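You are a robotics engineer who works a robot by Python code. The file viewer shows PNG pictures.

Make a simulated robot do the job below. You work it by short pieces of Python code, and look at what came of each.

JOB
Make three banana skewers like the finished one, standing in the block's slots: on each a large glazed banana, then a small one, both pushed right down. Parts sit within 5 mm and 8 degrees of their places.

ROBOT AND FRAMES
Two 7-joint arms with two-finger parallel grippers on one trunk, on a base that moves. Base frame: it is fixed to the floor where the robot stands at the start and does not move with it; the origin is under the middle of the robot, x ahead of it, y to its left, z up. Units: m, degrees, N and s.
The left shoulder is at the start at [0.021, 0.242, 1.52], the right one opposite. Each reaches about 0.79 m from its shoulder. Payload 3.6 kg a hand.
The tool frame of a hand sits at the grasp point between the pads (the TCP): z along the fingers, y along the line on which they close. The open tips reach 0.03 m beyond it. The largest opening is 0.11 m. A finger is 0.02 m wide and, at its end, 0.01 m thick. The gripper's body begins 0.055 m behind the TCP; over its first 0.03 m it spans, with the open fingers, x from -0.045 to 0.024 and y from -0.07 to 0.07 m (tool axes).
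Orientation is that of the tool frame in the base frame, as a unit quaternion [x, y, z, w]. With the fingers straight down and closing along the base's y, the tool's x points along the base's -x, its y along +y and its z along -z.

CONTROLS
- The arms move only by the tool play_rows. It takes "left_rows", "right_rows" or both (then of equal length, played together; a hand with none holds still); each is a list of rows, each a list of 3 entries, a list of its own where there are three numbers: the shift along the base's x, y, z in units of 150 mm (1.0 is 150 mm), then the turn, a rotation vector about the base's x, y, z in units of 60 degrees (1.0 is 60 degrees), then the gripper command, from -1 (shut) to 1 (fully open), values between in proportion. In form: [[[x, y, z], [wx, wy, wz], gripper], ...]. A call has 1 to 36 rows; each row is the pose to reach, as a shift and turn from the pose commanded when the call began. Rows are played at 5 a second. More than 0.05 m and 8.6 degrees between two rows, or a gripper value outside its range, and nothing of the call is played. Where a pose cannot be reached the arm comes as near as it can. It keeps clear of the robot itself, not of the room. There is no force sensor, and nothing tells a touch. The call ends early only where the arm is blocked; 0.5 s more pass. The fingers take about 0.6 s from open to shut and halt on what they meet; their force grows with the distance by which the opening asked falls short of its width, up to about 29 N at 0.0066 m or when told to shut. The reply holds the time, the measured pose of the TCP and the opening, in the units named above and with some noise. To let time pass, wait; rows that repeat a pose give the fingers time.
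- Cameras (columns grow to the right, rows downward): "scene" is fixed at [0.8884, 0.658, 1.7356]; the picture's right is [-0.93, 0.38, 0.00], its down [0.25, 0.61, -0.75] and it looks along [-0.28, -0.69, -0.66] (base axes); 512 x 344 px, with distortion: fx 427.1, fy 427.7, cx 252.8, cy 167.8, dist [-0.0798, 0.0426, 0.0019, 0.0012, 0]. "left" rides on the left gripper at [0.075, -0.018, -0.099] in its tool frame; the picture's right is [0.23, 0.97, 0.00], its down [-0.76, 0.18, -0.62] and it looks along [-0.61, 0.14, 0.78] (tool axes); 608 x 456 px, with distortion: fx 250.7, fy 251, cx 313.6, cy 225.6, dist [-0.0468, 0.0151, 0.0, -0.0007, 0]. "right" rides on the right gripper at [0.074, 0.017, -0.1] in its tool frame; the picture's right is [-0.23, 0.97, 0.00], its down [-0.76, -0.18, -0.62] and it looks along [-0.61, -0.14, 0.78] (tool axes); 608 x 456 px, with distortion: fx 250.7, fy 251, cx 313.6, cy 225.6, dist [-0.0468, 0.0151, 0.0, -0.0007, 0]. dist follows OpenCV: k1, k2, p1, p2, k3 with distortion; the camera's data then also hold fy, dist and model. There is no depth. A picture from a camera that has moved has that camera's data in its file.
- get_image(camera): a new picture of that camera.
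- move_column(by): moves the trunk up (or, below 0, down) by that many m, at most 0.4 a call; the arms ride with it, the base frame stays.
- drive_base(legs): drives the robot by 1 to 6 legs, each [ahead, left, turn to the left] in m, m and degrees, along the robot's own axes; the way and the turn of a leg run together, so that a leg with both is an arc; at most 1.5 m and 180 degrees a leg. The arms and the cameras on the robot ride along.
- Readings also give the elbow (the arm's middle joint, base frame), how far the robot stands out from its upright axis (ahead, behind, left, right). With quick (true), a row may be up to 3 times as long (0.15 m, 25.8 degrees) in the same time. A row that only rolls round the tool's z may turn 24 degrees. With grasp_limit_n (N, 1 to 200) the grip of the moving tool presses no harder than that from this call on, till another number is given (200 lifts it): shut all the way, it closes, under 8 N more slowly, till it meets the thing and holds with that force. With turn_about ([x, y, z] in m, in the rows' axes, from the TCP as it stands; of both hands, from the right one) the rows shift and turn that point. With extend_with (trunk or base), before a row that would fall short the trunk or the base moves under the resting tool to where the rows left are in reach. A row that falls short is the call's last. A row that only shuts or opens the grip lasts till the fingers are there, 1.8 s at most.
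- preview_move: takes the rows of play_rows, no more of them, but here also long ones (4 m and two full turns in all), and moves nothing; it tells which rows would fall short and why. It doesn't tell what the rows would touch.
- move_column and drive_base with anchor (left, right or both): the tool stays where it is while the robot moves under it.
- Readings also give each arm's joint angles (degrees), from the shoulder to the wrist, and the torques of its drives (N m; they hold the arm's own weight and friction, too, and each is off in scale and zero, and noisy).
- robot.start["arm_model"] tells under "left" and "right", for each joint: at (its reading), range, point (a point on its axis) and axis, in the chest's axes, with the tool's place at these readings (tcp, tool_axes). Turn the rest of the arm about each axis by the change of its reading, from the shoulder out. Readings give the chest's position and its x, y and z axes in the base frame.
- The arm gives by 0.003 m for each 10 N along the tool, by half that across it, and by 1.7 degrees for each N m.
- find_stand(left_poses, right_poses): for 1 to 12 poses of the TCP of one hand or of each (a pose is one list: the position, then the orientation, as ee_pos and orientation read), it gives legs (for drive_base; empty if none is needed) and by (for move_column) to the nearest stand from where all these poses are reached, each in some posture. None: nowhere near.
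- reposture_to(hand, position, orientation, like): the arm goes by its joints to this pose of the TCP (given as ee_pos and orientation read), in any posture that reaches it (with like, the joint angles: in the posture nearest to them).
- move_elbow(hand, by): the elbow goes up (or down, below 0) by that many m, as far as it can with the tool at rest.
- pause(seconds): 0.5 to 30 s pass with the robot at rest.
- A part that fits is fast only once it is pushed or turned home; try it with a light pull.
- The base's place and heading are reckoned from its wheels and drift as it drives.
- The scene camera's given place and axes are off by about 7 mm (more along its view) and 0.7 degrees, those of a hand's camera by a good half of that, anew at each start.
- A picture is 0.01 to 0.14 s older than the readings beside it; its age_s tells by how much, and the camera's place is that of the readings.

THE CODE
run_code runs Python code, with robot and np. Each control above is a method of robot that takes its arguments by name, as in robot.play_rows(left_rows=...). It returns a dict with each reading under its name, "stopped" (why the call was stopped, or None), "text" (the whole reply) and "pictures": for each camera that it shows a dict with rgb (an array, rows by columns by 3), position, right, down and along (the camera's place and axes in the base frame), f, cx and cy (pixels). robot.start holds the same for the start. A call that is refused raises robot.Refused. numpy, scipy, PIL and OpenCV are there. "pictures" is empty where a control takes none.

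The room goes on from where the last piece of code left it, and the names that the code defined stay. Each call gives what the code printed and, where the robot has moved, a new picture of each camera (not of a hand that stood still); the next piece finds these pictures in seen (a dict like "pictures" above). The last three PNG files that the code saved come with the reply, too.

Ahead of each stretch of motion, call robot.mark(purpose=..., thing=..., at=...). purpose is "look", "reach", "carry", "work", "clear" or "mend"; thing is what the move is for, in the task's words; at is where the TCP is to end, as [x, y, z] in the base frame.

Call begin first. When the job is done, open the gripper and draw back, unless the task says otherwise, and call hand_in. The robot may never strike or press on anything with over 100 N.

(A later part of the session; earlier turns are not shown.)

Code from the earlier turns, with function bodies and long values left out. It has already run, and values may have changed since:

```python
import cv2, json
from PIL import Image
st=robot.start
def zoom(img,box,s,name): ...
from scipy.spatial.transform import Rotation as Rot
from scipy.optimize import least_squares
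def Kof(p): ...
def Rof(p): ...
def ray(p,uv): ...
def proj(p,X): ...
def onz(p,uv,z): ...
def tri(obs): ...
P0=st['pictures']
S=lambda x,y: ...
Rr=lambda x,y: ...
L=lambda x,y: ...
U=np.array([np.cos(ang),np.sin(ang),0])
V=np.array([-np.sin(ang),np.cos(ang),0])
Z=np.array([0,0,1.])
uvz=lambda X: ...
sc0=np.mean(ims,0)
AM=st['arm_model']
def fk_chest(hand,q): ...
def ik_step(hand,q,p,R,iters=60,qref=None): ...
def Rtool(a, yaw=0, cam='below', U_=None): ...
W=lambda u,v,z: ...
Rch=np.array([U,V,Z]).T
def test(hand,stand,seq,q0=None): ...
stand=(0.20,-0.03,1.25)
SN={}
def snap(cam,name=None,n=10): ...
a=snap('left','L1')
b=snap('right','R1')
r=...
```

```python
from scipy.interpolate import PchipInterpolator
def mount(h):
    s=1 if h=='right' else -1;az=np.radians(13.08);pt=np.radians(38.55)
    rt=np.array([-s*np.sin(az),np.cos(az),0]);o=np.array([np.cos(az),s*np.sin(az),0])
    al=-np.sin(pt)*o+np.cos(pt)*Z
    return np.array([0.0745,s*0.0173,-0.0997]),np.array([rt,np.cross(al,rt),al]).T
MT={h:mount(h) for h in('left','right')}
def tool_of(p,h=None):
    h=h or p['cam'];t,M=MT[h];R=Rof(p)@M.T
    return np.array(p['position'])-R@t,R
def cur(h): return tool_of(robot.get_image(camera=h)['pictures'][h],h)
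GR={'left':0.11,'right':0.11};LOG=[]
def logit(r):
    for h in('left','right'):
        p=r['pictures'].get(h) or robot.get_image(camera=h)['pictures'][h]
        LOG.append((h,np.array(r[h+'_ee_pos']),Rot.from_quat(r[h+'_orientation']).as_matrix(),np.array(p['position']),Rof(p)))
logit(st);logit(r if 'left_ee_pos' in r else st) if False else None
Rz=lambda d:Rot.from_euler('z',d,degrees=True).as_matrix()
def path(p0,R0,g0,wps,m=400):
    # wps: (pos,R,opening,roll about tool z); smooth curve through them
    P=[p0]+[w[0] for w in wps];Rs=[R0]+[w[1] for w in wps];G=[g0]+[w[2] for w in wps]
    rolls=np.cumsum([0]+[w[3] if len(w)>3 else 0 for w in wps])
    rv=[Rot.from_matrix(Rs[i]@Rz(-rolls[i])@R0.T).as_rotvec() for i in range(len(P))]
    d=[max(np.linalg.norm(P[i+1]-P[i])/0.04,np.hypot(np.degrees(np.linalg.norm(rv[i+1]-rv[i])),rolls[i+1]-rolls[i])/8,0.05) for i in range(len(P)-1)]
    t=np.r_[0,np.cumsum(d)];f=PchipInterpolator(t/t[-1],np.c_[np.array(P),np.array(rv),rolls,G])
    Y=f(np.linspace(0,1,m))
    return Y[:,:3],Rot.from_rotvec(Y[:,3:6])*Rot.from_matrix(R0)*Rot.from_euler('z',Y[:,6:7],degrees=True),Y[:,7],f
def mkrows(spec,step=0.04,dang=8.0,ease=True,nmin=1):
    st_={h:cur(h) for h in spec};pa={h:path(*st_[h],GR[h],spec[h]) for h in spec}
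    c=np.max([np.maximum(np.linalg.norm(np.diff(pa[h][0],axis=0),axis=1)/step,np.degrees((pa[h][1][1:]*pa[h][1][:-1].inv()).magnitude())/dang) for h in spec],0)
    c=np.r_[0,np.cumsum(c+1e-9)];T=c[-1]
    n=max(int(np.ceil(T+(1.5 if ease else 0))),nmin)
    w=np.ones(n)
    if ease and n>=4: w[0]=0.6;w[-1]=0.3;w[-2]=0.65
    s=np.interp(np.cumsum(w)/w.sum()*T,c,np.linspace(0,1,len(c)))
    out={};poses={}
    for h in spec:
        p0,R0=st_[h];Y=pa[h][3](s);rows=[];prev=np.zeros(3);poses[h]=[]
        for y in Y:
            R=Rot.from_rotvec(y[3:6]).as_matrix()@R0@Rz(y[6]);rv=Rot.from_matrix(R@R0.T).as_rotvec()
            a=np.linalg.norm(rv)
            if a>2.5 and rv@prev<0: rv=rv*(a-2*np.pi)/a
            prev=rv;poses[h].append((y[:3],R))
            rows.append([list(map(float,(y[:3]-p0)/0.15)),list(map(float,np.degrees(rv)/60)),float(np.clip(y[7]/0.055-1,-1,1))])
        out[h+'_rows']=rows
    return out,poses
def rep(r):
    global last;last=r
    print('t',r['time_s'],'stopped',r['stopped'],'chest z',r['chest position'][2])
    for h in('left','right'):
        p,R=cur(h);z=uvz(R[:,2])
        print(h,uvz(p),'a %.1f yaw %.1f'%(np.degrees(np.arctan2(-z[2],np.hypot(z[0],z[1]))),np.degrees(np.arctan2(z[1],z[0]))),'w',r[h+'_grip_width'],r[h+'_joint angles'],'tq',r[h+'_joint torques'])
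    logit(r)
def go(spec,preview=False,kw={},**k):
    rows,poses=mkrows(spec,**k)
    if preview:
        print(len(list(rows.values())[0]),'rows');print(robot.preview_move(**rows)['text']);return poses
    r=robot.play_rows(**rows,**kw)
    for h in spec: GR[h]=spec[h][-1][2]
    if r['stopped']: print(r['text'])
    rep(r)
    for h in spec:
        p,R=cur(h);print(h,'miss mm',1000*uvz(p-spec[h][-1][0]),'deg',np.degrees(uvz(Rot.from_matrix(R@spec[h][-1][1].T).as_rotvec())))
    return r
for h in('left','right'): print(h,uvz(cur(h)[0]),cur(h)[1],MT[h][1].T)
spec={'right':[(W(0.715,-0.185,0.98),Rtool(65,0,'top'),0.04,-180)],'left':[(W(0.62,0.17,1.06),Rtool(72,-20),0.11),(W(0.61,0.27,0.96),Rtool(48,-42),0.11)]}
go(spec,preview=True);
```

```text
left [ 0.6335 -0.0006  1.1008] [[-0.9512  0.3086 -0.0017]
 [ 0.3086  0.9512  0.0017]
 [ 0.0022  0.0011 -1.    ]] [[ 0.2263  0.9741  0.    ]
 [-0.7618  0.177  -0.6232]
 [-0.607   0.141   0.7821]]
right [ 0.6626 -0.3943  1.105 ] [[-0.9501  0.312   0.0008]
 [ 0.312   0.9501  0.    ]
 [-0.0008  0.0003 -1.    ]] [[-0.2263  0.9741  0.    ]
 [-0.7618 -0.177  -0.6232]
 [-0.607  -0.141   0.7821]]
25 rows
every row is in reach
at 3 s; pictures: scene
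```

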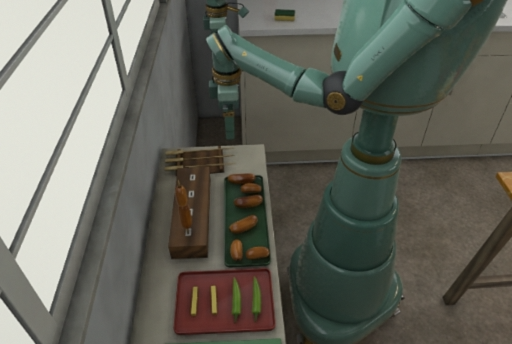

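```python
robot.mark(purpose='reach',thing='skewer stick',at=list(map(float,W(0.715,-0.185,0.98))))
go(spec)
a=snap('left','L2',6);b=snap('right','R2',6)
zoom(a['rgb'],(100,40,560,330),3,'a.png')
zoom(b['rgb'],(40,30,480,310),3.5,'b.png')
```

```text
t 8.7 stopped None chest z 1.5208
left [0.6093 0.2688 0.9594] a 47.8 yaw -42.1 w 0.11 [4.2, 39.1, -34.5, 72.1, 92.4, -30.5, -53.9] tq [5.8, 7.09, 4.35, 3.35, 0.28, 0.3, 0.1]
right [ 0.7133 -0.1854  0.9786] a 65.1 yaw -0.2 w 0.0399 [47.7, 21.7, -92.0, 63.6, 45.3, -53.5, -96.4] tq [14.04, 0.96, 4.82, 1.83, -0.23, 0.14, -0.06]
right miss mm [-1.6958 -0.4236 -1.4194] deg [-0.0663  0.1001 -0.0888]
left miss mm [-0.7459 -1.2178 -0.6034] deg [-0.1419 -0.1497 -0.0909]
at 9 s; pictures: scene, right, left, a.png, b.png
```

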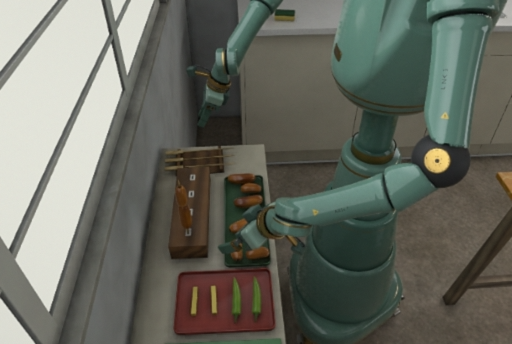

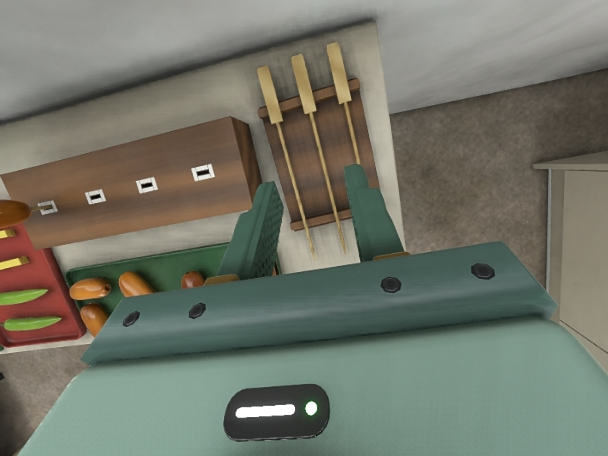

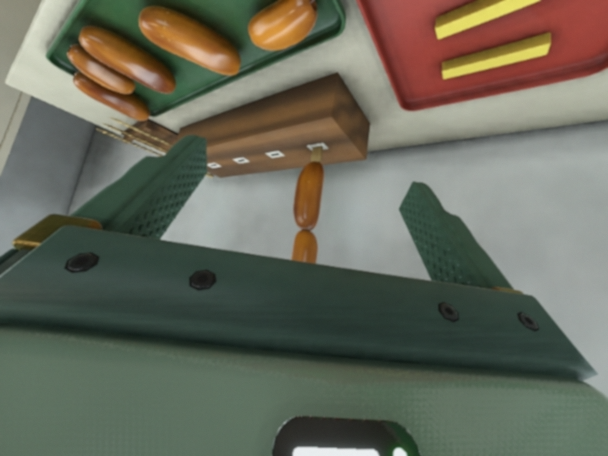

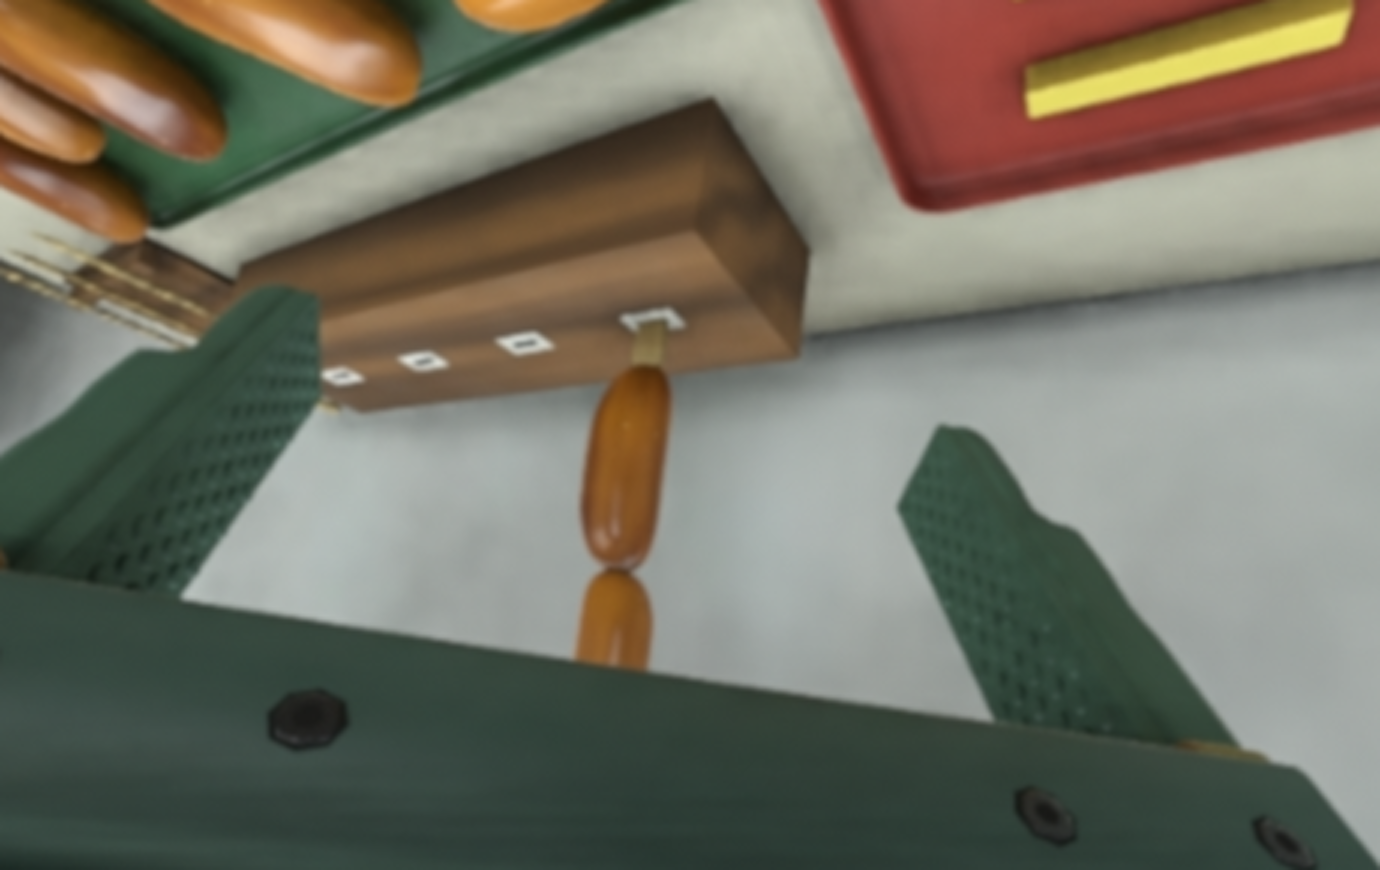

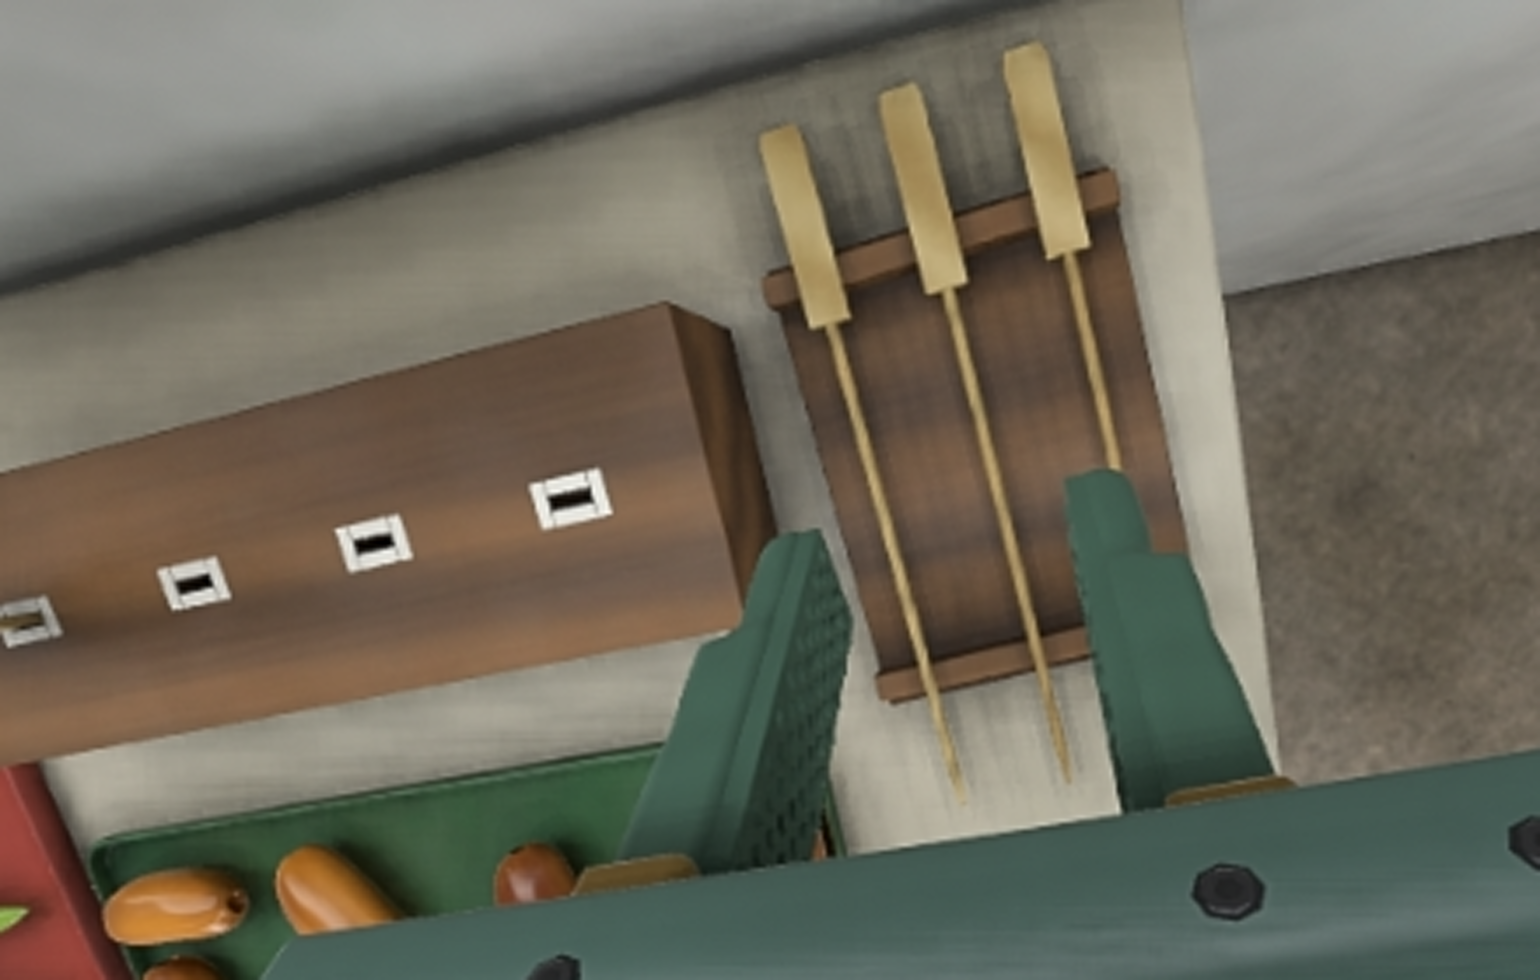

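```python
for k in('left','right','scene'):
    p=dict(P0[k]);p['cam']=k;SN[k[0].upper()+'0']=p
SN['S0']['rgb']=sc0.astype(np.uint8)
zz=lambda x0,y0,s:(lambda x,y:np.array([x0+(x+.5)/s-.5,y0+(y+.5)/s-.5]))
OB={}
def add(name,f,d): OB.setdefault(name,{}).update({k:f(*v) for k,v in d.items()})
add('S0',zz(160,140,9),dict(s1=(293,337),s2=(282,487),tip2=(673,138),bLnb=(431,1056),bLfb=(102,1066),bLnt=(437,945),bLft=(78,960),bRnt=(444,239),hs3=(208,241),hs2=(208,171),hs1=(208,104),he3=(42,259),he2=(45,187),he1=(50,116)))
add('R0',zz(260,80,4),dict(s1=(472,618),s2=(613,630),bRnt=(404,523),bRnb=(388,464),bRft=(361,679),he1=(130,694),he2=(202,696),he3=(272,698),hs1=(130,611),hs2=(205,614),hs3=(280,618),tip1=(132,297),tip2=(224,301),tip3=(318,304)))
add('L0',zz(0,70,3),dict(tip2=(83,118),tip3=(180,160),hs1=(50,353),hs2=(127,379),hs3=(201,404),bLnb=(759,513),bRnb=(301,315)))
add('L1',zz(120,0,4),dict(s1=(556,674),s2=(738,712),s3=(910,749),bRnt=(441,520),bRnb=(477,480),bRft=(433,754),bLnt=(1226,704),bLnb=(1184,648),hs3=(361,680),he3=(370,800),tip1=(66,155),tip2=(194,177),tip3=(321,200)))
add('R1',zz(380,0,5),dict(s1=(874,600),bRnt=(753,447),bRnb=(635,415),bRft=(661,787),bRfb=(566,722),hs2=(357,769),hs3=(479,739),he3=(464,899),tip1=(232,202),tip2=(389,155),tip3=(552,105)))
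add('L2',zz(100,40,3),dict(s1=(341,377),s2=(423,361),s3=(525,343),bLnt=(694,230),bLnb=(713,98),bLft=(800,357),bLfb=(809,249),bRnb=(241,265)))
add('R2',zz(40,30,3.5),dict(s1=(571,498),s2=(374,542),s3=(194,583),bRft=(666,301),bRfb=(731,329),he3=(778,130),he2=(897,89),he1=(1022,47),hs3=(830,323),hs2=(947,288),hs1=(1068,252),tip3=(964,803),tip2=(1069,786)))
CAL={k:np.zeros(6) for k in('left','right','scene')};ODO=np.zeros(3)
def fix(p,cal=None,odo=None):
    c=(CAL if cal is None else cal)[p['cam']];R=Rof(p);q=dict(p)
    pos=np.array(p['position'])+R@c[:3];R=R@Rot.from_rotvec(c[3:]).as_matrix()
    if p.get('start'):
        o=ODO if odo is None else odo;Q=Rot.from_rotvec([0,0,o[2]]).as_matrix();c0=np.array([0.2,-0.1,0])
        pos=Q@(pos-c0)+c0+[o[0],o[1],0];R=Q@R
    q['position']=pos;q['right'],q['down'],q['along']=R.T;return q
for k in('L0','R0','S0'): SN[k]['start']=True
def BA():
    global ODO,PT
    names=sorted({k for o in OB.values() for k in o});names=[n for n in names if sum(n in o for o in OB.values())>1]
    X0=np.array([tri([(fix(SN[i]),o[n]) for i,o in OB.items() if n in o])[0] for n in names])
    def res(x,v=False):
        cal=dict(left=x[:6],right=x[6:12],scene=x[12:18]);X=dict(zip(names,x[21:].reshape(-1,3)));out=[]
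        for i,o in OB.items():
            ks=[k for k in o if k in X];e=np.atleast_2d(proj(fix(SN[i],cal,x[18:21]),[X[k] for k in ks]))-np.array([o[k] for k in ks])
            if v: print(i,{k:np.round(a,1).tolist() for k,a in zip(ks,e)})
            out+=list((e/np.array([[0.8 if 'tip' in k else 0.4] for k in ks])).ravel())
        pr=np.r_[[.003]*3,[.005]*3,[.003]*3,[.005]*3,[.006]*3,[.01]*3,.01,.01,.02]
        return np.r_[out,x[:21]/pr]
    s=least_squares(res,np.r_[CAL['left'],CAL['right'],CAL['scene'],ODO,X0.ravel()],x_scale=0.001,loss='soft_l1');res(s.x,True)
    sd=np.sqrt(np.diag(np.linalg.inv(s.jac.T@s.jac)))
    for j,k in enumerate(('left','right','scene')): CAL[k]=s.x[6*j:6*j+6];print(k,CAL[k],'+-',sd[6*j:6*j+6])
    ODO=s.x[18:21];print('odo',ODO);PT=dict(zip(names,s.x[21:].reshape(-1,3)))
    for j,n in enumerate(names): print(n,uvz(PT[n]),sd[21+3*j:24+3*j])
BA()
```

```text
S0 {'s1': [0.2, -0.2], 's2': [0.2, -0.1], 'tip2': [-0.0, -0.0], 'bLnb': [0.2, -0.4], 'bLfb': [0.0, 0.3], 'bLnt': [-1.9, -0.1], 'bLft': [0.0, 0.1], 'bRnt': [-0.1, 0.3], 'hs3': [-0.0, 0.4], 'hs2': [0.1, 0.1], 'hs1': [0.1, 0.1], 'he3': [-0.2, -0.1], 'he2': [-0.0, -0.1], 'he1': [-0.1, -0.2]}
R0 {'s1': [0.0, 0.1], 's2': [-0.0, 0.3], 'bRnt': [-0.4, 0.3], 'bRnb': [-0.1, 0.1], 'bRft': [-0.4, 0.5], 'he1': [0.1, -0.2], 'he2': [-0.2, -0.2], 'he3': [-0.1, 0.1], 'hs1': [0.1, -0.2], 'hs2': [0.1, -0.0], 'hs3': [0.2, -0.2], 'tip1': [-0.1, -0.2], 'tip2': [0.5, 0.1], 'tip3': [0.3, 0.5]}
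L0 {'tip2': [-0.0, -0.7], 'tip3': [0.0, -1.5], 'hs1': [-0.1, 0.1], 'hs2': [0.1, 0.1], 'hs3': [0.2, 0.2], 'bLnb': [0.8, -0.3], 'bRnb': [0.1, -0.3]}
L1 {'s1': [0.1, 0.2], 's2': [0.0, 0.0], 's3': [-0.0, -0.1], 'bRnt': [0.0, 0.1], 'bRnb': [-0.3, 0.1], 'bRft': [0.2, 1.0], 'bLnt': [0.1, -0.1], 'bLnb': [-0.2, 0.2], 'hs3': [-0.8, 0.0], 'he3': [-0.2, -0.2], 'tip1': [0.0, -0.2], 'tip2': [-0.1, -0.0], 'tip3': [0.1, 0.2]}
R1 {'s1': [-0.1, -0.1], 'bRnt': [0.1, -0.3], 'bRnb': [0.3, 0.1], 'bRft': [-0.2, -0.3], 'bRfb': [-0.2, 0.2], 'hs2': [0.2, -0.0], 'hs3': [0.3, 0.2], 'he3': [-0.2, -0.7], 'tip1': [0.2, 0.4], 'tip2': [0.5, 0.0], 'tip3': [-0.1, 0.2]}
L2 {'s1': [-0.2, -0.2], 's2': [0.2, -0.0], 's3': [0.1, 0.1], 'bLnt': [-0.1, -0.0], 'bLnb': [0.1, 0.1], 'bLft': [-0.0, 0.0], 'bLfb': [-0.1, 0.1], 'bRnb': [-0.0, -0.2]}
R2 {'s1': [-0.1, -0.1], 's2': [0.1, 0.1], 's3': [0.1, 0.0], 'bRft': [0.0, 0.2], 'bRfb': [-0.1, 0.2], 'he3': [-0.5, -0.1], 'he2': [-0.1, 0.0], 'he1': [-0.0, -0.0], 'hs3': [0.3, 0.0], 'hs2': [0.3, -0.1], 'hs1': [0.0, -0.1], 'tip3': [-0.1, 0.3], 'tip2': [0.2, -0.7]}
left [0.0007 0.0079 0.0122 0.003  0.0004 0.0075] +- [0.0016 0.0021 0.0022 0.0034 0.0026 0.0022]
right [ 0.0011  0.0023 -0.0025  0.0024  0.0025 -0.0107] +- [0.0013 0.0011 0.002  0.0027 0.0025 0.0022]
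scene [-0.0007  0.001   0.0006 -0.0089  0.0031  0.0015] +- [0.0049 0.0051 0.0051 0.004  0.0037 0.0056]
odo [ 0.0014 -0.0011  0.0087]
bLfb [0.8093 0.204  0.7788] [0.0017 0.0026 0.0018]
bLft [0.8092 0.2055 0.8332] [0.0016 0.0025 0.0016]
bLnb [0.7092 0.2058 0.782 ] [0.0012 0.0021 0.0012]
bLnt [0.7091 0.2059 0.8348] [0.0011 0.0021 0.0013]
bRfb [ 0.8062 -0.1032  0.7814] [0.0013 0.0012 0.0031]
bRft [ 0.8068 -0.1022  0.8342] [0.0009 0.0009 0.0015]
bRnb [ 0.7085 -0.1024  0.7817] [0.0006 0.001  0.001 ]
bRnt [ 0.7078 -0.1027  0.8341] [0.0007 0.001  0.0012]
he1 [ 0.8615 -0.2194  0.8024] [0.001  0.0007 0.002 ]
he2 [ 0.8596 -0.1793  0.8011] [0.0011 0.0007 0.0018]
he3 [ 0.8573 -0.1392  0.8011] [0.001  0.0007 0.0013]
hs1 [ 0.8013 -0.223   0.8012] [0.0006 0.0006 0.0013]
hs2 [ 0.7988 -0.1834  0.8014] [0.0006 0.0006 0.0012]
hs3 [ 0.7966 -0.1433  0.8011] [0.0007 0.0007 0.0012]
s1 [ 0.7577 -0.0563  0.8354] [0.0007 0.0011 0.001 ]
s2 [0.7578 0.0159 0.8351] [0.0008 0.0013 0.001 ]
s3 [0.7579 0.0878 0.8354] [0.0009 0.0016 0.001 ]
tip1 [ 0.6284 -0.2333  0.8003] [0.0008 0.0009 0.0019]
tip2 [ 0.6257 -0.1933  0.8012] [0.0007 0.0009 0.0015]
tip3 [ 0.6236 -0.1534  0.7999] [0.0008 0.001  0.0014]
at 9 s; pictures: none, as the robot has not moved
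```

```python
def crop(img,c,h,s):
    x0,y0=int(c[0]-h),int(c[1]-h);pad=cv2.copyMakeBorder(img,60,60,60,60,cv2.BORDER_CONSTANT)
    return cv2.resize(pad[y0+60:y0+60+2*h,x0+60:x0+60+2*h],None,fx=s,fy=s,interpolation=cv2.INTER_CUBIC),x0,y0
def overlay(p,box,s,name,pts3=None,lines=None,gain=1.0):
    x0,y0,x1,y1=[int(b) for b in box];q=fix(p)
    c=cv2.resize(np.clip(p['rgb'][y0:y1,x0:x1]*float(gain),0,255).astype(np.uint8),None,fx=s,fy=s,interpolation=cv2.INTER_CUBIC)
    f=lambda X:(np.atleast_2d(proj(q,X))-[x0,y0]+.5)*s-.5
    if pts3 is not None:
        for a in f(pts3): cv2.circle(c,tuple(np.int32(a*16)),40,(255,0,0),-1,cv2.LINE_AA,4)
    for l in lines or []: cv2.polylines(c,[np.int32(f(l)*16)],False,(0,255,255),1,cv2.LINE_AA,4)
    if name: Image.fromarray(c).save(name)
    return c
def fingers(p,w):
    t,R=tool_of(p);out=[]
    for sg in(1,-1):
        out.append([t+R@np.array(a) for a in[(.01,sg*w/2,-.03),(.01,sg*w/2,.03),(-.01,sg*w/2,.03),(-.01,sg*w/2,-.03)]])
        out.append([t+R@np.array(a) for a in[(.01,sg*w/2,.03),(.01,sg*(w/2+.01),.03),(.01,sg*(w/2+.01),.015)]])
    return out
overlay(SN['L2'],(150,120,470,260),5,'a.png',lines=fingers(SN['L2'],.11))
overlay(SN['R1'],(160,130,480,270),5,'b.png',lines=fingers(SN['R1'],.11))
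overlay(SN['R2'],(220,150,400,280),8,'c.png',lines=fingers(SN['R2'],.04))
for h,e,Re,c,Rc in LOG: print(h,Re.T@(c-e),np.degrees(Rot.from_matrix(Re.T@Rc@MT[h][1].T).as_rotvec()))
```

```text
left [ 0.0757 -0.0166 -0.1012] [ 0.1363 -0.2087 -0.0524]
right [ 0.0741  0.0182 -0.0987] [ 0.0613 -0.0223 -0.0439]
left [ 0.0754 -0.0179 -0.0998] [-0.0837  0.0215 -0.1479]
right [ 0.073   0.0167 -0.0995] [-0.0632 -0.0249  0.0598]
at 9 s; pictures: a.png, b.png, c.png
```

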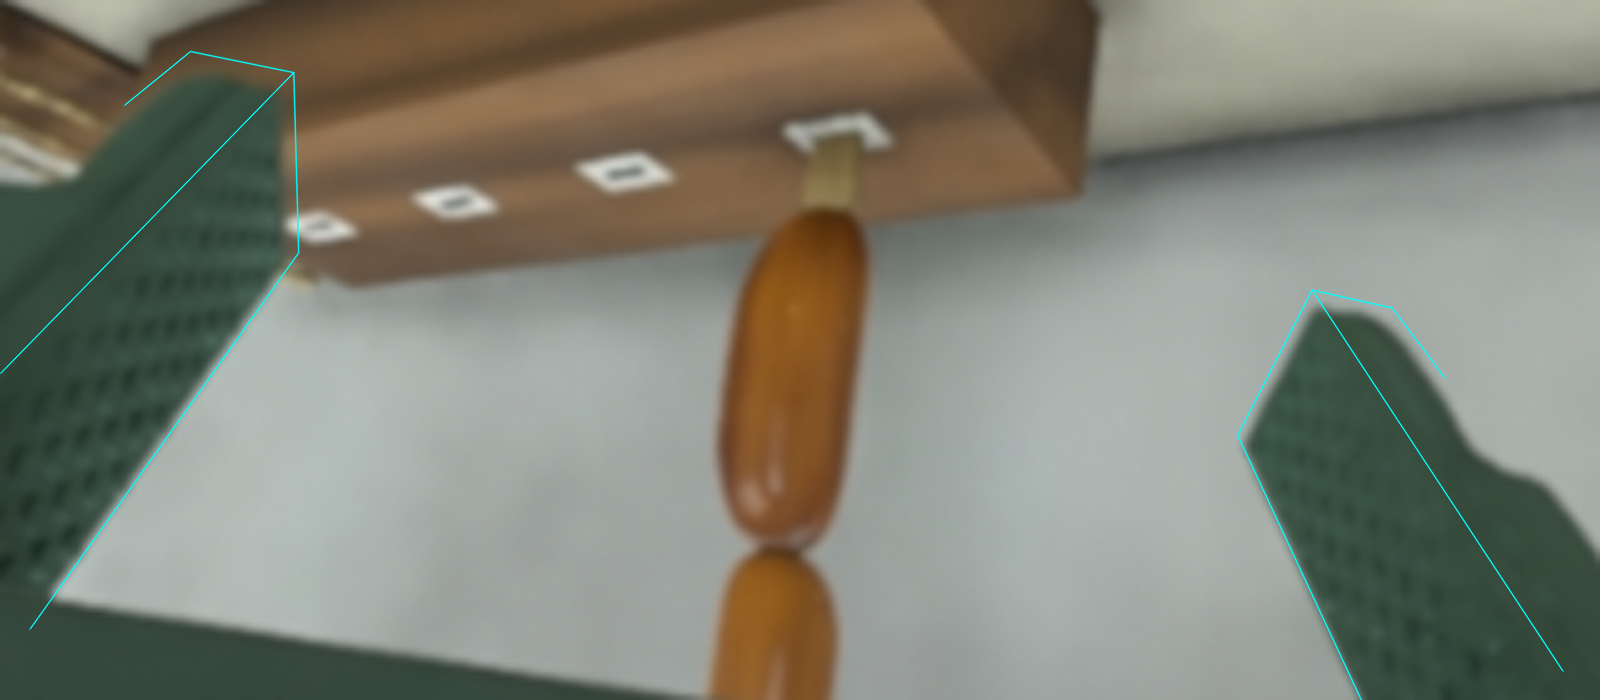

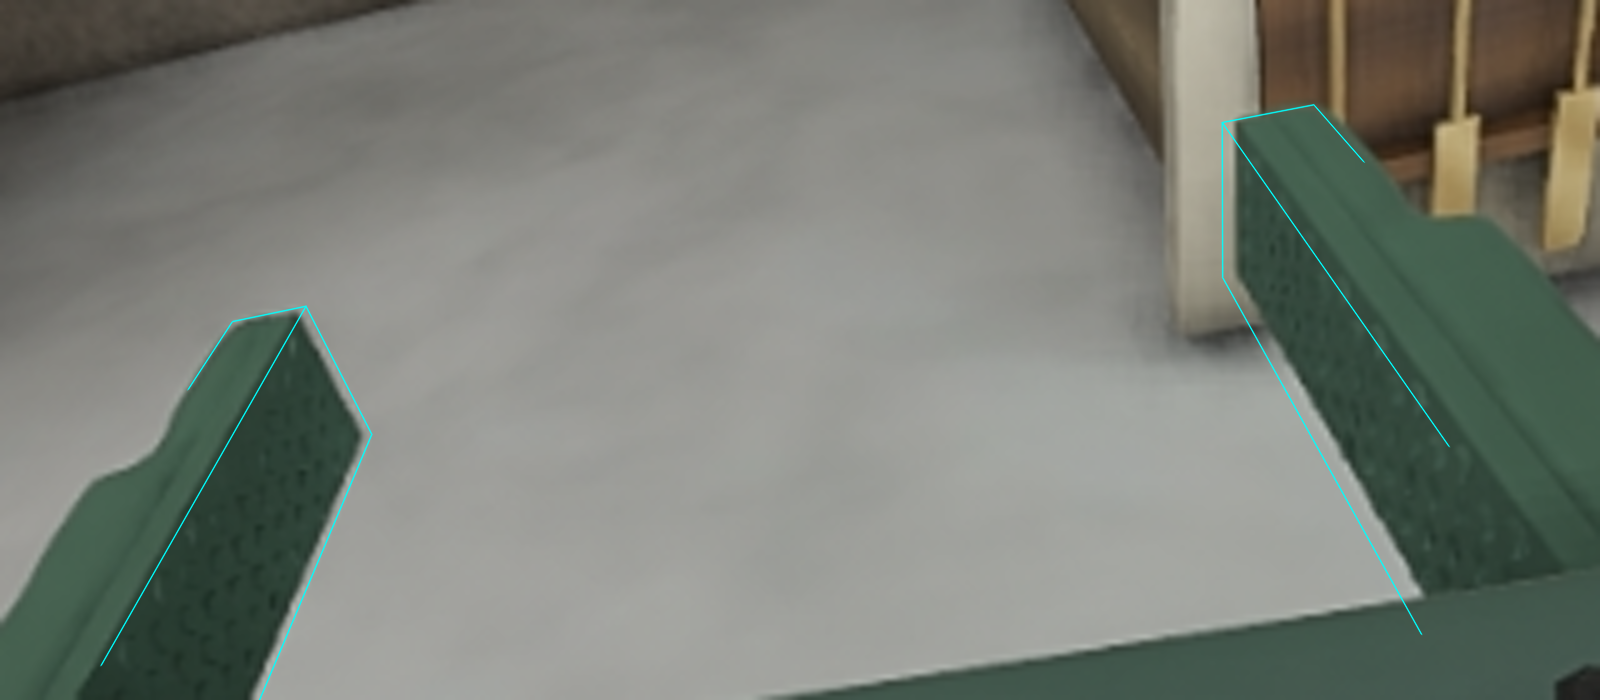

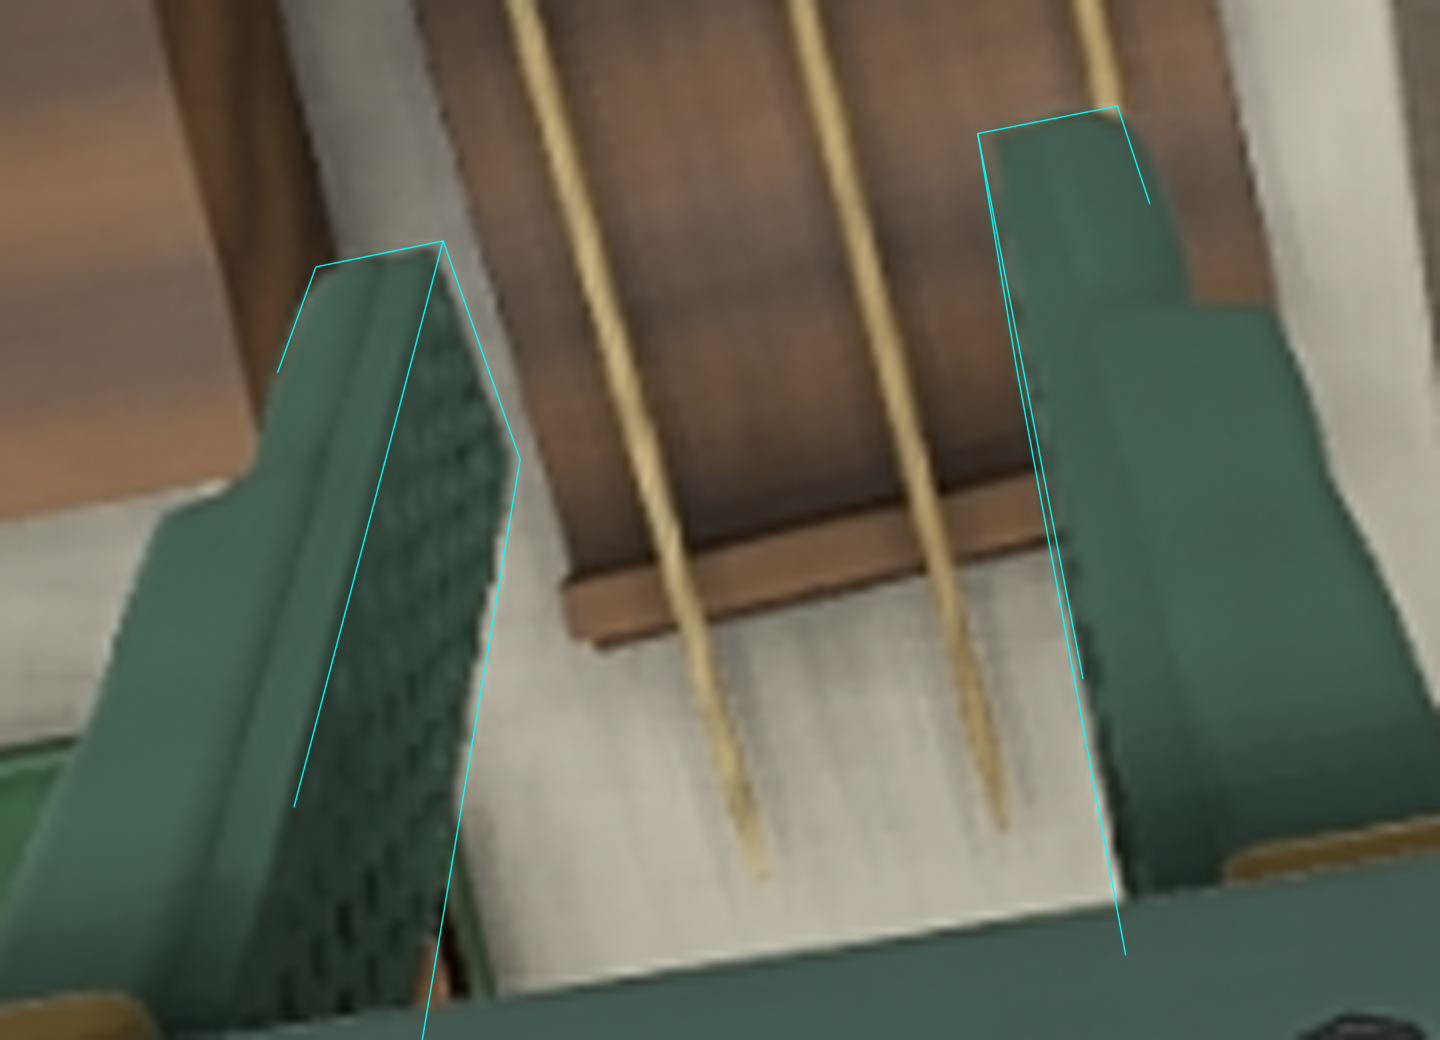

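```python
def blob(img,c,h=15,dark=True):
    x0,y0=int(c[0]-h),int(c[1]-h);g=img[y0:y0+2*h+1,x0:x0+2*h+1].astype(float);g=g[...,1]-g[...,0]
    bg=np.percentile(g,80);w=np.clip((bg-g)/(bg-np.percentile(g,5)),0,1);w=np.clip((w-.3)/.4,0,1)
    yy,xx=np.mgrid[:g.shape[0],:g.shape[1]];return np.array([x0+(w*xx).sum()/w.sum(),y0+(w*yy).sum()/w.sum()])
SCR={'left':[blob(SN['L2']['rgb'],c,h) for c,h in[((82,262),19),((202,280),17),((448,311),14),((528,321),14)]],'right':[blob(SN['R1']['rgb'],c,h) for c,h in[((131,318),11),((197,310),12),((391,285),13),((483,271),14)]]}
print(SCR)
f1=zz(150,120,5);f2=zz(160,130,5);f3=zz(220,150,8)
FT=[('left',.11,1,-1,f1(280,90)),('left',.11,-1,-1,f1(283,262)),('left',.11,1,1,f1(1318,310)),('left',.11,-1,1,f1(1246,443)),
('right',.11,1,-1,f2(298,313)),('right',.11,-1,-1,f2(363,436)),('right',.11,1,1,f2(1236,124)),('right',.11,-1,1,f2(1238,276)),
('right',.04,1,-1,f3(434,249)),('right',.04,-1,-1,f3(505,462)),('right',.04,1,1,f3(990,137))]
def toolcam(h,cal=None):
    p=dict(SN['L2' if h=='left' else 'R2']);p['position']=MT[h][0];p['right'],p['down'],p['along']=MT[h][1].T;return fix(p,cal)
OB['S0'].pop('bLnt');OB['L1'].pop('bRft');OB['L1'].pop('hs3')
EX=np.r_[0,0,0,.024,-.055,.03,.055]
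def BA(verbose=True):
    global ODO,PT,EX,DP
    names=sorted({k for o in OB.values() for k in o});names=[n for n in names if sum(n in o for o in OB.values())>1]
    X0=np.array([tri([(fix(SN[i]),o[n]) for i,o in OB.items() if n in o])[0] for n in names])
    def res(x,v=False):
        cal=dict(left=x[:6],right=x[6:12],scene=x[12:18]);ex=x[21:28];X=dict(zip(names,x[28:].reshape(-1,3)));out=[]
        for i,o in OB.items():
            ks=[k for k in o if k in X];e=np.atleast_2d(proj(fix(SN[i],cal,x[18:21]),[X[k] for k in ks]))-np.array([o[k] for k in ks])
            if v and verbose: print(i,{k:np.round(a,1).tolist() for k,a in zip(ks,e)})
            out+=list((e/np.array([[0.8 if 'tip' in k else 0.35] for k in ks])).ravel())
        tc={h:toolcam(h,cal) for h in('left','right')}
        e=np.array([proj(tc[h],[sx*(.01+ex[0]),sy*(w/2+ex[1]),.03+ex[2]])-uv for h,w,sx,sy,uv in FT]);out+=list(e.ravel()/.5)
        e2=np.array([proj(tc[h],[[ex[3],y,ex[4]] for y in(-ex[6],-ex[5],ex[5],ex[6])])-np.array(SCR[h]) for h in tc]);out+=list(e2.ravel()/.8)
        if v and verbose: print('fingers',np.round(e,1).tolist(),'screws',np.round(e2,1).tolist())
        pr=np.r_[[.004]*3,[.005]*3,[.004]*3,[.005]*3,[.006]*3,[.01]*3,.01,.01,.02,.0005,.0005,.0005]
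        return np.r_[out,x[:24]/pr]
    s=least_squares(res,np.r_[CAL['left'],CAL['right'],CAL['scene'],ODO,EX,X0.ravel()],x_scale=0.001,loss='soft_l1');res(s.x,True)
    sd=np.sqrt(np.diag(np.linalg.inv(s.jac.T@s.jac)))
    for j,k in enumerate(('left','right','scene')): CAL[k]=s.x[6*j:6*j+6];print(k,CAL[k],'+-',sd[6*j:6*j+6])
    ODO=s.x[18:21];EX=s.x[21:28];print('odo',ODO,'ex',EX);PT=dict(zip(names,s.x[28:].reshape(-1,3)))
    for j,n in enumerate(names): print(n,uvz(PT[n]),sd[28+3*j:31+3*j])
BA()
robot.mark(purpose='reach',thing='skewer stick',at=list(map(float,cur('right')[0])))
r=robot.move_column(by=-0.26,anchor='both');print(r['text']);rep(r)
```

```text
{'left': [array([ 81.545 , 262.3326]), array([202.072 , 279.5818]), array([447.7721, 311.5423]), array([527.4528, 321.2273])], 'right': [array([130.9055, 318.5037]), array([196.7641, 310.4294]), array([390.5193, 284.4624]), array([482.3537, 271.0052])]}
S0 {'s1': [0.1, -0.2], 's2': [0.1, -0.1], 'tip2': [0.0, 0.0], 'bLnb': [-0.1, -0.3], 'bLfb': [0.0, 0.2], 'bLft': [0.0, 0.1], 'bRnt': [-0.1, 0.4], 'hs3': [0.0, 0.2], 'hs2': [0.1, 0.1], 'hs1': [0.2, 0.0], 'he3': [-0.2, -0.1], 'he2': [-0.1, -0.1], 'he1': [-0.1, -0.1]}
R0 {'s1': [0.0, 0.1], 's2': [0.0, 0.3], 'bRnt': [-0.4, 0.1], 'bRnb': [-0.1, 0.1], 'bRft': [-0.2, 0.3], 'he1': [-0.0, -0.1], 'he2': [-0.3, -0.1], 'he3': [-0.2, 0.2], 'hs1': [0.1, -0.1], 'hs2': [-0.0, 0.0], 'hs3': [0.0, -0.1], 'tip1': [-0.0, -0.6], 'tip2': [0.5, -0.2], 'tip3': [0.4, 0.3]}
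L0 {'tip2': [0.0, -0.5], 'tip3': [0.1, -1.4], 'hs1': [0.0, 0.1], 'hs2': [0.2, 0.1], 'hs3': [0.0, 0.1], 'bLnb': [0.9, -0.4], 'bRnb': [0.1, -0.4]}
L1 {'s1': [0.0, 0.3], 's2': [-0.1, 0.1], 's3': [-0.2, -0.0], 'bRnt': [-0.1, 0.2], 'bRnb': [-0.4, 0.3], 'bLnt': [-0.0, -0.1], 'bLnb': [-0.1, 0.1], 'he3': [-0.1, -0.2], 'tip1': [-0.1, 0.1], 'tip2': [-0.3, 0.4], 'tip3': [-0.1, 0.6]}
R1 {'s1': [-0.0, -0.2], 'bRnt': [0.1, -0.5], 'bRnb': [0.3, 0.1], 'bRft': [-0.2, -0.5], 'bRfb': [-0.2, 0.2], 'hs2': [0.3, 0.0], 'hs3': [0.4, 0.3], 'he3': [-0.1, -0.6], 'tip1': [0.2, 0.3], 'tip2': [0.5, -0.1], 'tip3': [-0.1, 0.2]}
L2 {'s1': [-0.2, -0.3], 's2': [0.1, -0.1], 's3': [0.1, -0.0], 'bLnt': [0.0, 0.0], 'bLnb': [0.0, 0.0], 'bLft': [-0.0, 0.0], 'bLfb': [-0.1, 0.0], 'bRnb': [-0.1, -0.3]}
R2 {'s1': [-0.0, -0.1], 's2': [0.1, 0.2], 's3': [-0.0, 0.1], 'bRft': [-0.2, 0.0], 'bRfb': [-0.1, 0.2], 'he3': [-0.3, -0.1], 'he2': [-0.1, 0.0], 'he1': [-0.0, -0.0], 'hs3': [0.6, 0.0], 'hs2': [0.5, -0.0], 'hs1': [0.1, -0.0], 'tip3': [0.1, 0.5], 'tip2': [0.4, -0.5]}
fingers [[-0.0, -0.1], [0.6, -0.1], [-0.2, -0.5], [-0.2, 0.5], [-0.3, -0.1], [-0.4, 0.0], [-0.1, 0.0], [-0.6, -0.3], [-0.3, 0.2], [0.2, -0.0], [0.5, 0.1]] screws [[[-0.2, -0.2], [0.2, -0.0], [0.3, 0.2], [0.0, 0.2]], [[0.2, -0.6], [0.4, -0.6], [0.3, 0.2], [-0.1, 0.6]]]
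left [ 0.001   0.0063  0.0122  0.0001 -0.0001  0.0084] +- [0.0002 0.0005 0.0007 0.0014 0.0011 0.0012]
right [ 0.001   0.0024 -0.0013  0.0045  0.0025 -0.0103] +- [0.0002 0.0006 0.0007 0.0015 0.0008 0.0011]
scene [ 0.0009  0.0009  0.001  -0.0092  0.0023  0.0012] +- [0.0048 0.0049 0.0043 0.0037 0.0035 0.0052]
odo [ 0.0015 -0.0018  0.0102] ex [-0.0004  0.0008 -0.0006  0.0224 -0.0641  0.0255  0.0465]
bLfb [0.8085 0.2045 0.7789] [0.0013 0.0014 0.0013]
bLft [0.8083 0.206  0.833 ] [0.0012 0.0013 0.001 ]
bLnb [0.709  0.2061 0.7816] [0.0006 0.0007 0.0007]
bLnt [0.7093 0.206  0.8339] [0.0005 0.0006 0.0006]
bRfb [ 0.8066 -0.1029  0.7798] [0.0011 0.0009 0.0027]
bRft [ 0.8076 -0.1014  0.8318] [0.0008 0.0007 0.0018]
bRnb [ 0.7086 -0.1024  0.7809] [0.0004 0.0005 0.0009]
bRnt [ 0.7078 -0.1027  0.833 ] [0.0005 0.0004 0.0009]
he1 [ 0.8618 -0.2193  0.8013] [0.0008 0.0005 0.0017]
he2 [ 0.8598 -0.1792  0.8001] [0.0008 0.0004 0.0015]
he3 [ 0.8575 -0.1392  0.8   ] [0.0006 0.0004 0.0011]
hs1 [ 0.8013 -0.2228  0.8007] [0.0005 0.0004 0.0012]
hs2 [ 0.7989 -0.1835  0.8007] [0.0005 0.0004 0.0011]
hs3 [ 0.7966 -0.1436  0.8006] [0.0005 0.0004 0.001 ]
s1 [ 0.7578 -0.0564  0.8345] [0.0004 0.0004 0.0007]
s2 [0.7579 0.0158 0.8343] [0.0004 0.0005 0.0006]
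s3 [0.7581 0.0877 0.8345] [0.0004 0.0006 0.0006]
tip1 [ 0.6283 -0.2332  0.7993] [0.0006 0.0007 0.0017]
tip2 [ 0.6257 -0.1933  0.8003] [0.0006 0.0006 0.0013]
tip3 [ 0.6237 -0.1534  0.799 ] [0.0006 0.0006 0.0013]
time_s: 13.0
left_ee_pos: [0.6638, 0.0609, 0.9603]
left_orientation: [0.472, 0.805, -0.182, 0.31]
left_grip_width: 0.11
left_joint angles: [-3.5, 77.7, -18.5, 126.8, 75.1, -40.0, 7.8]
left_joint torques: [5.66, 9.23, 6.39, 1.68, 0.21, 0.45, 0.02]
left_elbow: [0.4351, 0.3997, 1.182]
right_ee_pos: [0.6192, -0.4033, 0.9811]
right_orientation: [0.964, -0.156, 0.214, 0.035]
right_grip_width: 0.0399
right_joint angles: [73.3, 40.8, -83.9, 113.0, 77.3, -97.5, -76.4]
right_joint torques: [12.93, 1.6, 6.82, 1.48, -0.49, 0.03, -0.06]
right_elbow: [0.3455, -0.5901, 1.1685]
trunk travel left (down, up): [-0.374, 0.39]
robot x, y, heading: [0.2044, -0.1015, -18.1]
stands out: [0.532, 0.298, 0.618, 0.488]
chest position: [0.2343, -0.1095, 1.262]
chest axes: [[0.9469, -0.3089, -0.0892], [0.3101, 0.9507, 0.0], [0.0848, -0.0276, 0.996]]
t 13.0 stopped None chest z 1.262
left [0.6094 0.2687 0.9597] a 47.9 yaw -42.1 w 0.11 [-3.5, 77.7, -18.5, 126.8, 75.1, -40.0, 7.8] tq [5.66, 9.23, 6.39, 1.68, 0.21, 0.45, 0.02]
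right [ 0.7127 -0.1858  0.9804] a 64.8 yaw 0.2 w 0.0399 [73.3, 40.8, -83.9, 113.0, 77.3, -97.5, -76.4] tq [12.93, 1.6, 6.82, 1.48, -0.49, 0.03, -0.06]
at 13 s; pictures: scene
```

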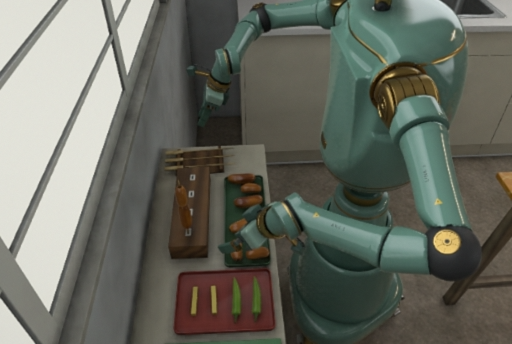

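```python
q=fix(SN['L2']);s4=PT['s3']+(PT['s3']-PT['s1'])/2
def zalong(q,uv,base):
    o,d=ray(q,uv);t=((base-o)[:2]@d[:2])/(d[:2]@d[:2]);return (o+t*d)[2]
f=zz(150,120,5)
print('finished: banana foot',zalong(q,f(829,210),s4),'joint',zalong(q,f(780,546),s4))
f=zz(160,140,9);qs=fix(dict(SN['S0']))
print('top',zalong(qs,f(175,421),s4),'tip',zalong(qs,f(163,356),s4), 'L1 top',zalong(fix(SN['L1']),zz(120,0,4)(1208,1099),s4))
print('plate',tri([(fix(SN['R1']),zz(380,0,5)(569,261)),(fix(SN['L1']),zz(120,0,4)(402,336)),(fix(SN['L0']),zz(0,70,3)(249,228)),(fix(SN['R2']),zz(40,30,3.5)(890,702))]))
def stick(i):
    he,hs,tp=PT['he%d'%i].copy(),PT['hs%d'%i].copy(),PT['tip%d'%i].copy()
    d=he-tp;d[2]=0;d/=np.linalg.norm(d);hs=tp+d*((hs-tp)@d);hs[2]=0.799
    return hs,d,np.degrees(np.arctan2(d@V,d@U))
ZG=0.022;DG=0.022
def stick_grasp(i):
    hs,d,yaw=stick(i);R=Rtool(65,yaw,'top');return hs-d*DG-R[:,2]*ZG,R
pg,Rg=stick_grasp(3);print(uvz(pg),stick(3))
robot.mark(purpose='reach',thing='skewer stick',at=list(map(float,pg)))
go({'right':[(pg+[0,0,0.06]-0.01*U,Rg,0.026),(pg+[0,0,0.001],Rg,0.026)]},step=0.03)
b=snap('right','R3',6)
hs,d,yaw=stick(3)
overlay(b,(150,0,470,290),4,'a.png',pts3=[PT[k] for k in PT if k[0] in 'hs'],lines=[[hs+d*t for t in np.linspace(-.1,.06,9)]])
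```

```text
finished: banana foot 0.8549819797131899 joint 0.9409386207453334
top 1.006770831470726 tip 1.031064128547185 L1 top 1.006049687140328
plate (array([ 0.5866, -0.3349,  0.7819]), [array([ 0.4, -0.2]), array([-0. ,  0.5]), array([0.4, 0.1]), array([0.6, 0.2])])
[ 0.7653 -0.1448  0.8189] (array([ 0.7101, -0.3883,  0.799 ]), array([ 0.9658, -0.2594,  0.    ]), np.float64(3.4651687879664643))
t 15.0 stopped None chest z 1.262
left [0.6091 0.2689 0.959 ] a 47.8 yaw -42.1 w 0.11 [-3.5, 77.6, -18.6, 126.8, 75.1, -39.9, 7.7] tq [5.17, 8.89, 6.67, 1.83, 0.17, 0.52, 0.06]
right [ 0.7665 -0.1443  0.8209] a 65.0 yaw 3.0 w 0.0258 [60.5, 23.7, -87.6, 77.9, 56.5, -70.7, -95.8] tq [15.03, 1.63, 6.17, 2.72, -0.43, 0.08, 0.02]
right miss mm [1.1831 0.5555 0.9798] deg [-0.1805  0.025  -0.0646]
at 15 s; pictures: scene, right, a.png
```

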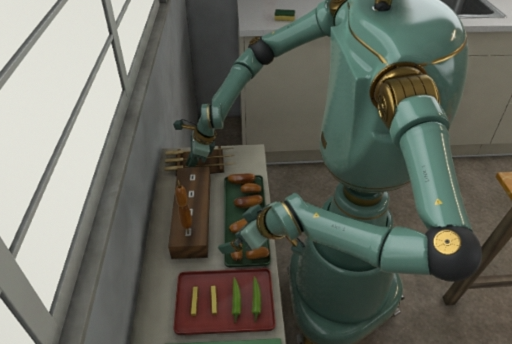

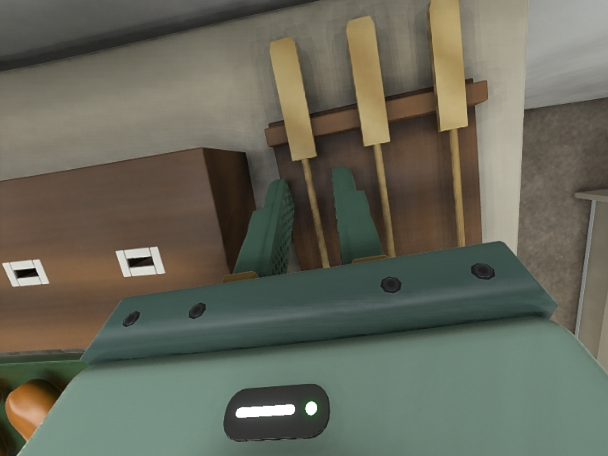

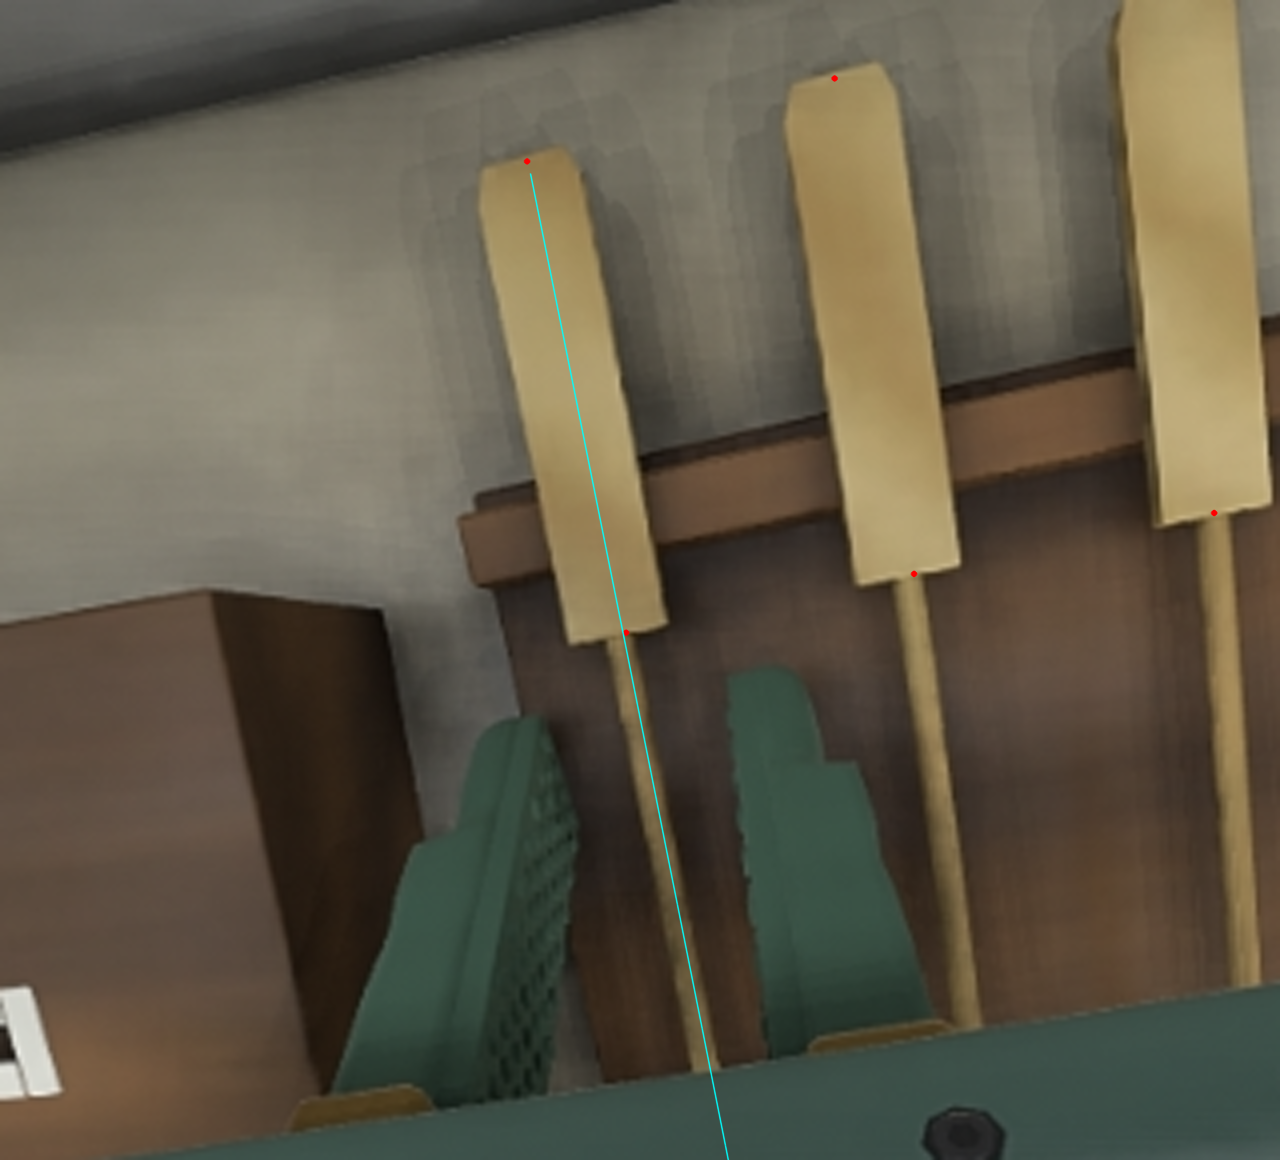

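```python
add('R3',zz(150,0,4),dict(hs3=(618,634),hs2=(909,576),hs1=(1216,513),he3=(526,158),he2=(835,73),bRft=(209,590),bRfb=(384,609)))
robot.mark(purpose='reach',thing='skewer stick',at=list(map(float,pg)))
def grip(h,w,d=(0,0,0),w1=None,**kw):
    d=list(map(float,np.array(d)/0.15));g=float(w/0.055-1)
    rows=[[d,[0,0,0],g]]
    if w1 is not None: rows=[[d,[0,0,0],float(w1/0.055-1)]]+rows
    r=robot.play_rows(**{h+'_rows':rows},**kw);GR[h]=w
    if r['stopped']: print(r['text'])
    rep(r);return r
grip('right',0,d=-0.002*Z,w1=0.014)
b=snap('right','R4',6)
overlay(b,(150,0,470,290),4,'a.png',pts3=[PT[k] for k in PT if k[0] in 'hs'],lines=[[hs+d*t for t in np.linspace(-.1,.06,9)]])
```

```text
t 15.5 stopped None chest z 1.2621
left [0.6089 0.2689 0.9591] a 47.8 yaw -42.1 w 0.11 [-3.5, 77.6, -18.6, 126.7, 75.1, -39.9, 7.7] tq [5.24, 8.89, 6.38, 1.86, 0.11, 0.53, 0.06]
right [ 0.7665 -0.1447  0.8178] a 64.9 yaw 3.3 w 0.0026 [60.4, 23.6, -87.6, 77.7, 56.3, -70.5, -95.8] tq [13.4, 0.81, 5.4, 2.18, -0.21, 0.0, 0.0]
at 16 s; pictures: scene, right, a.png
```

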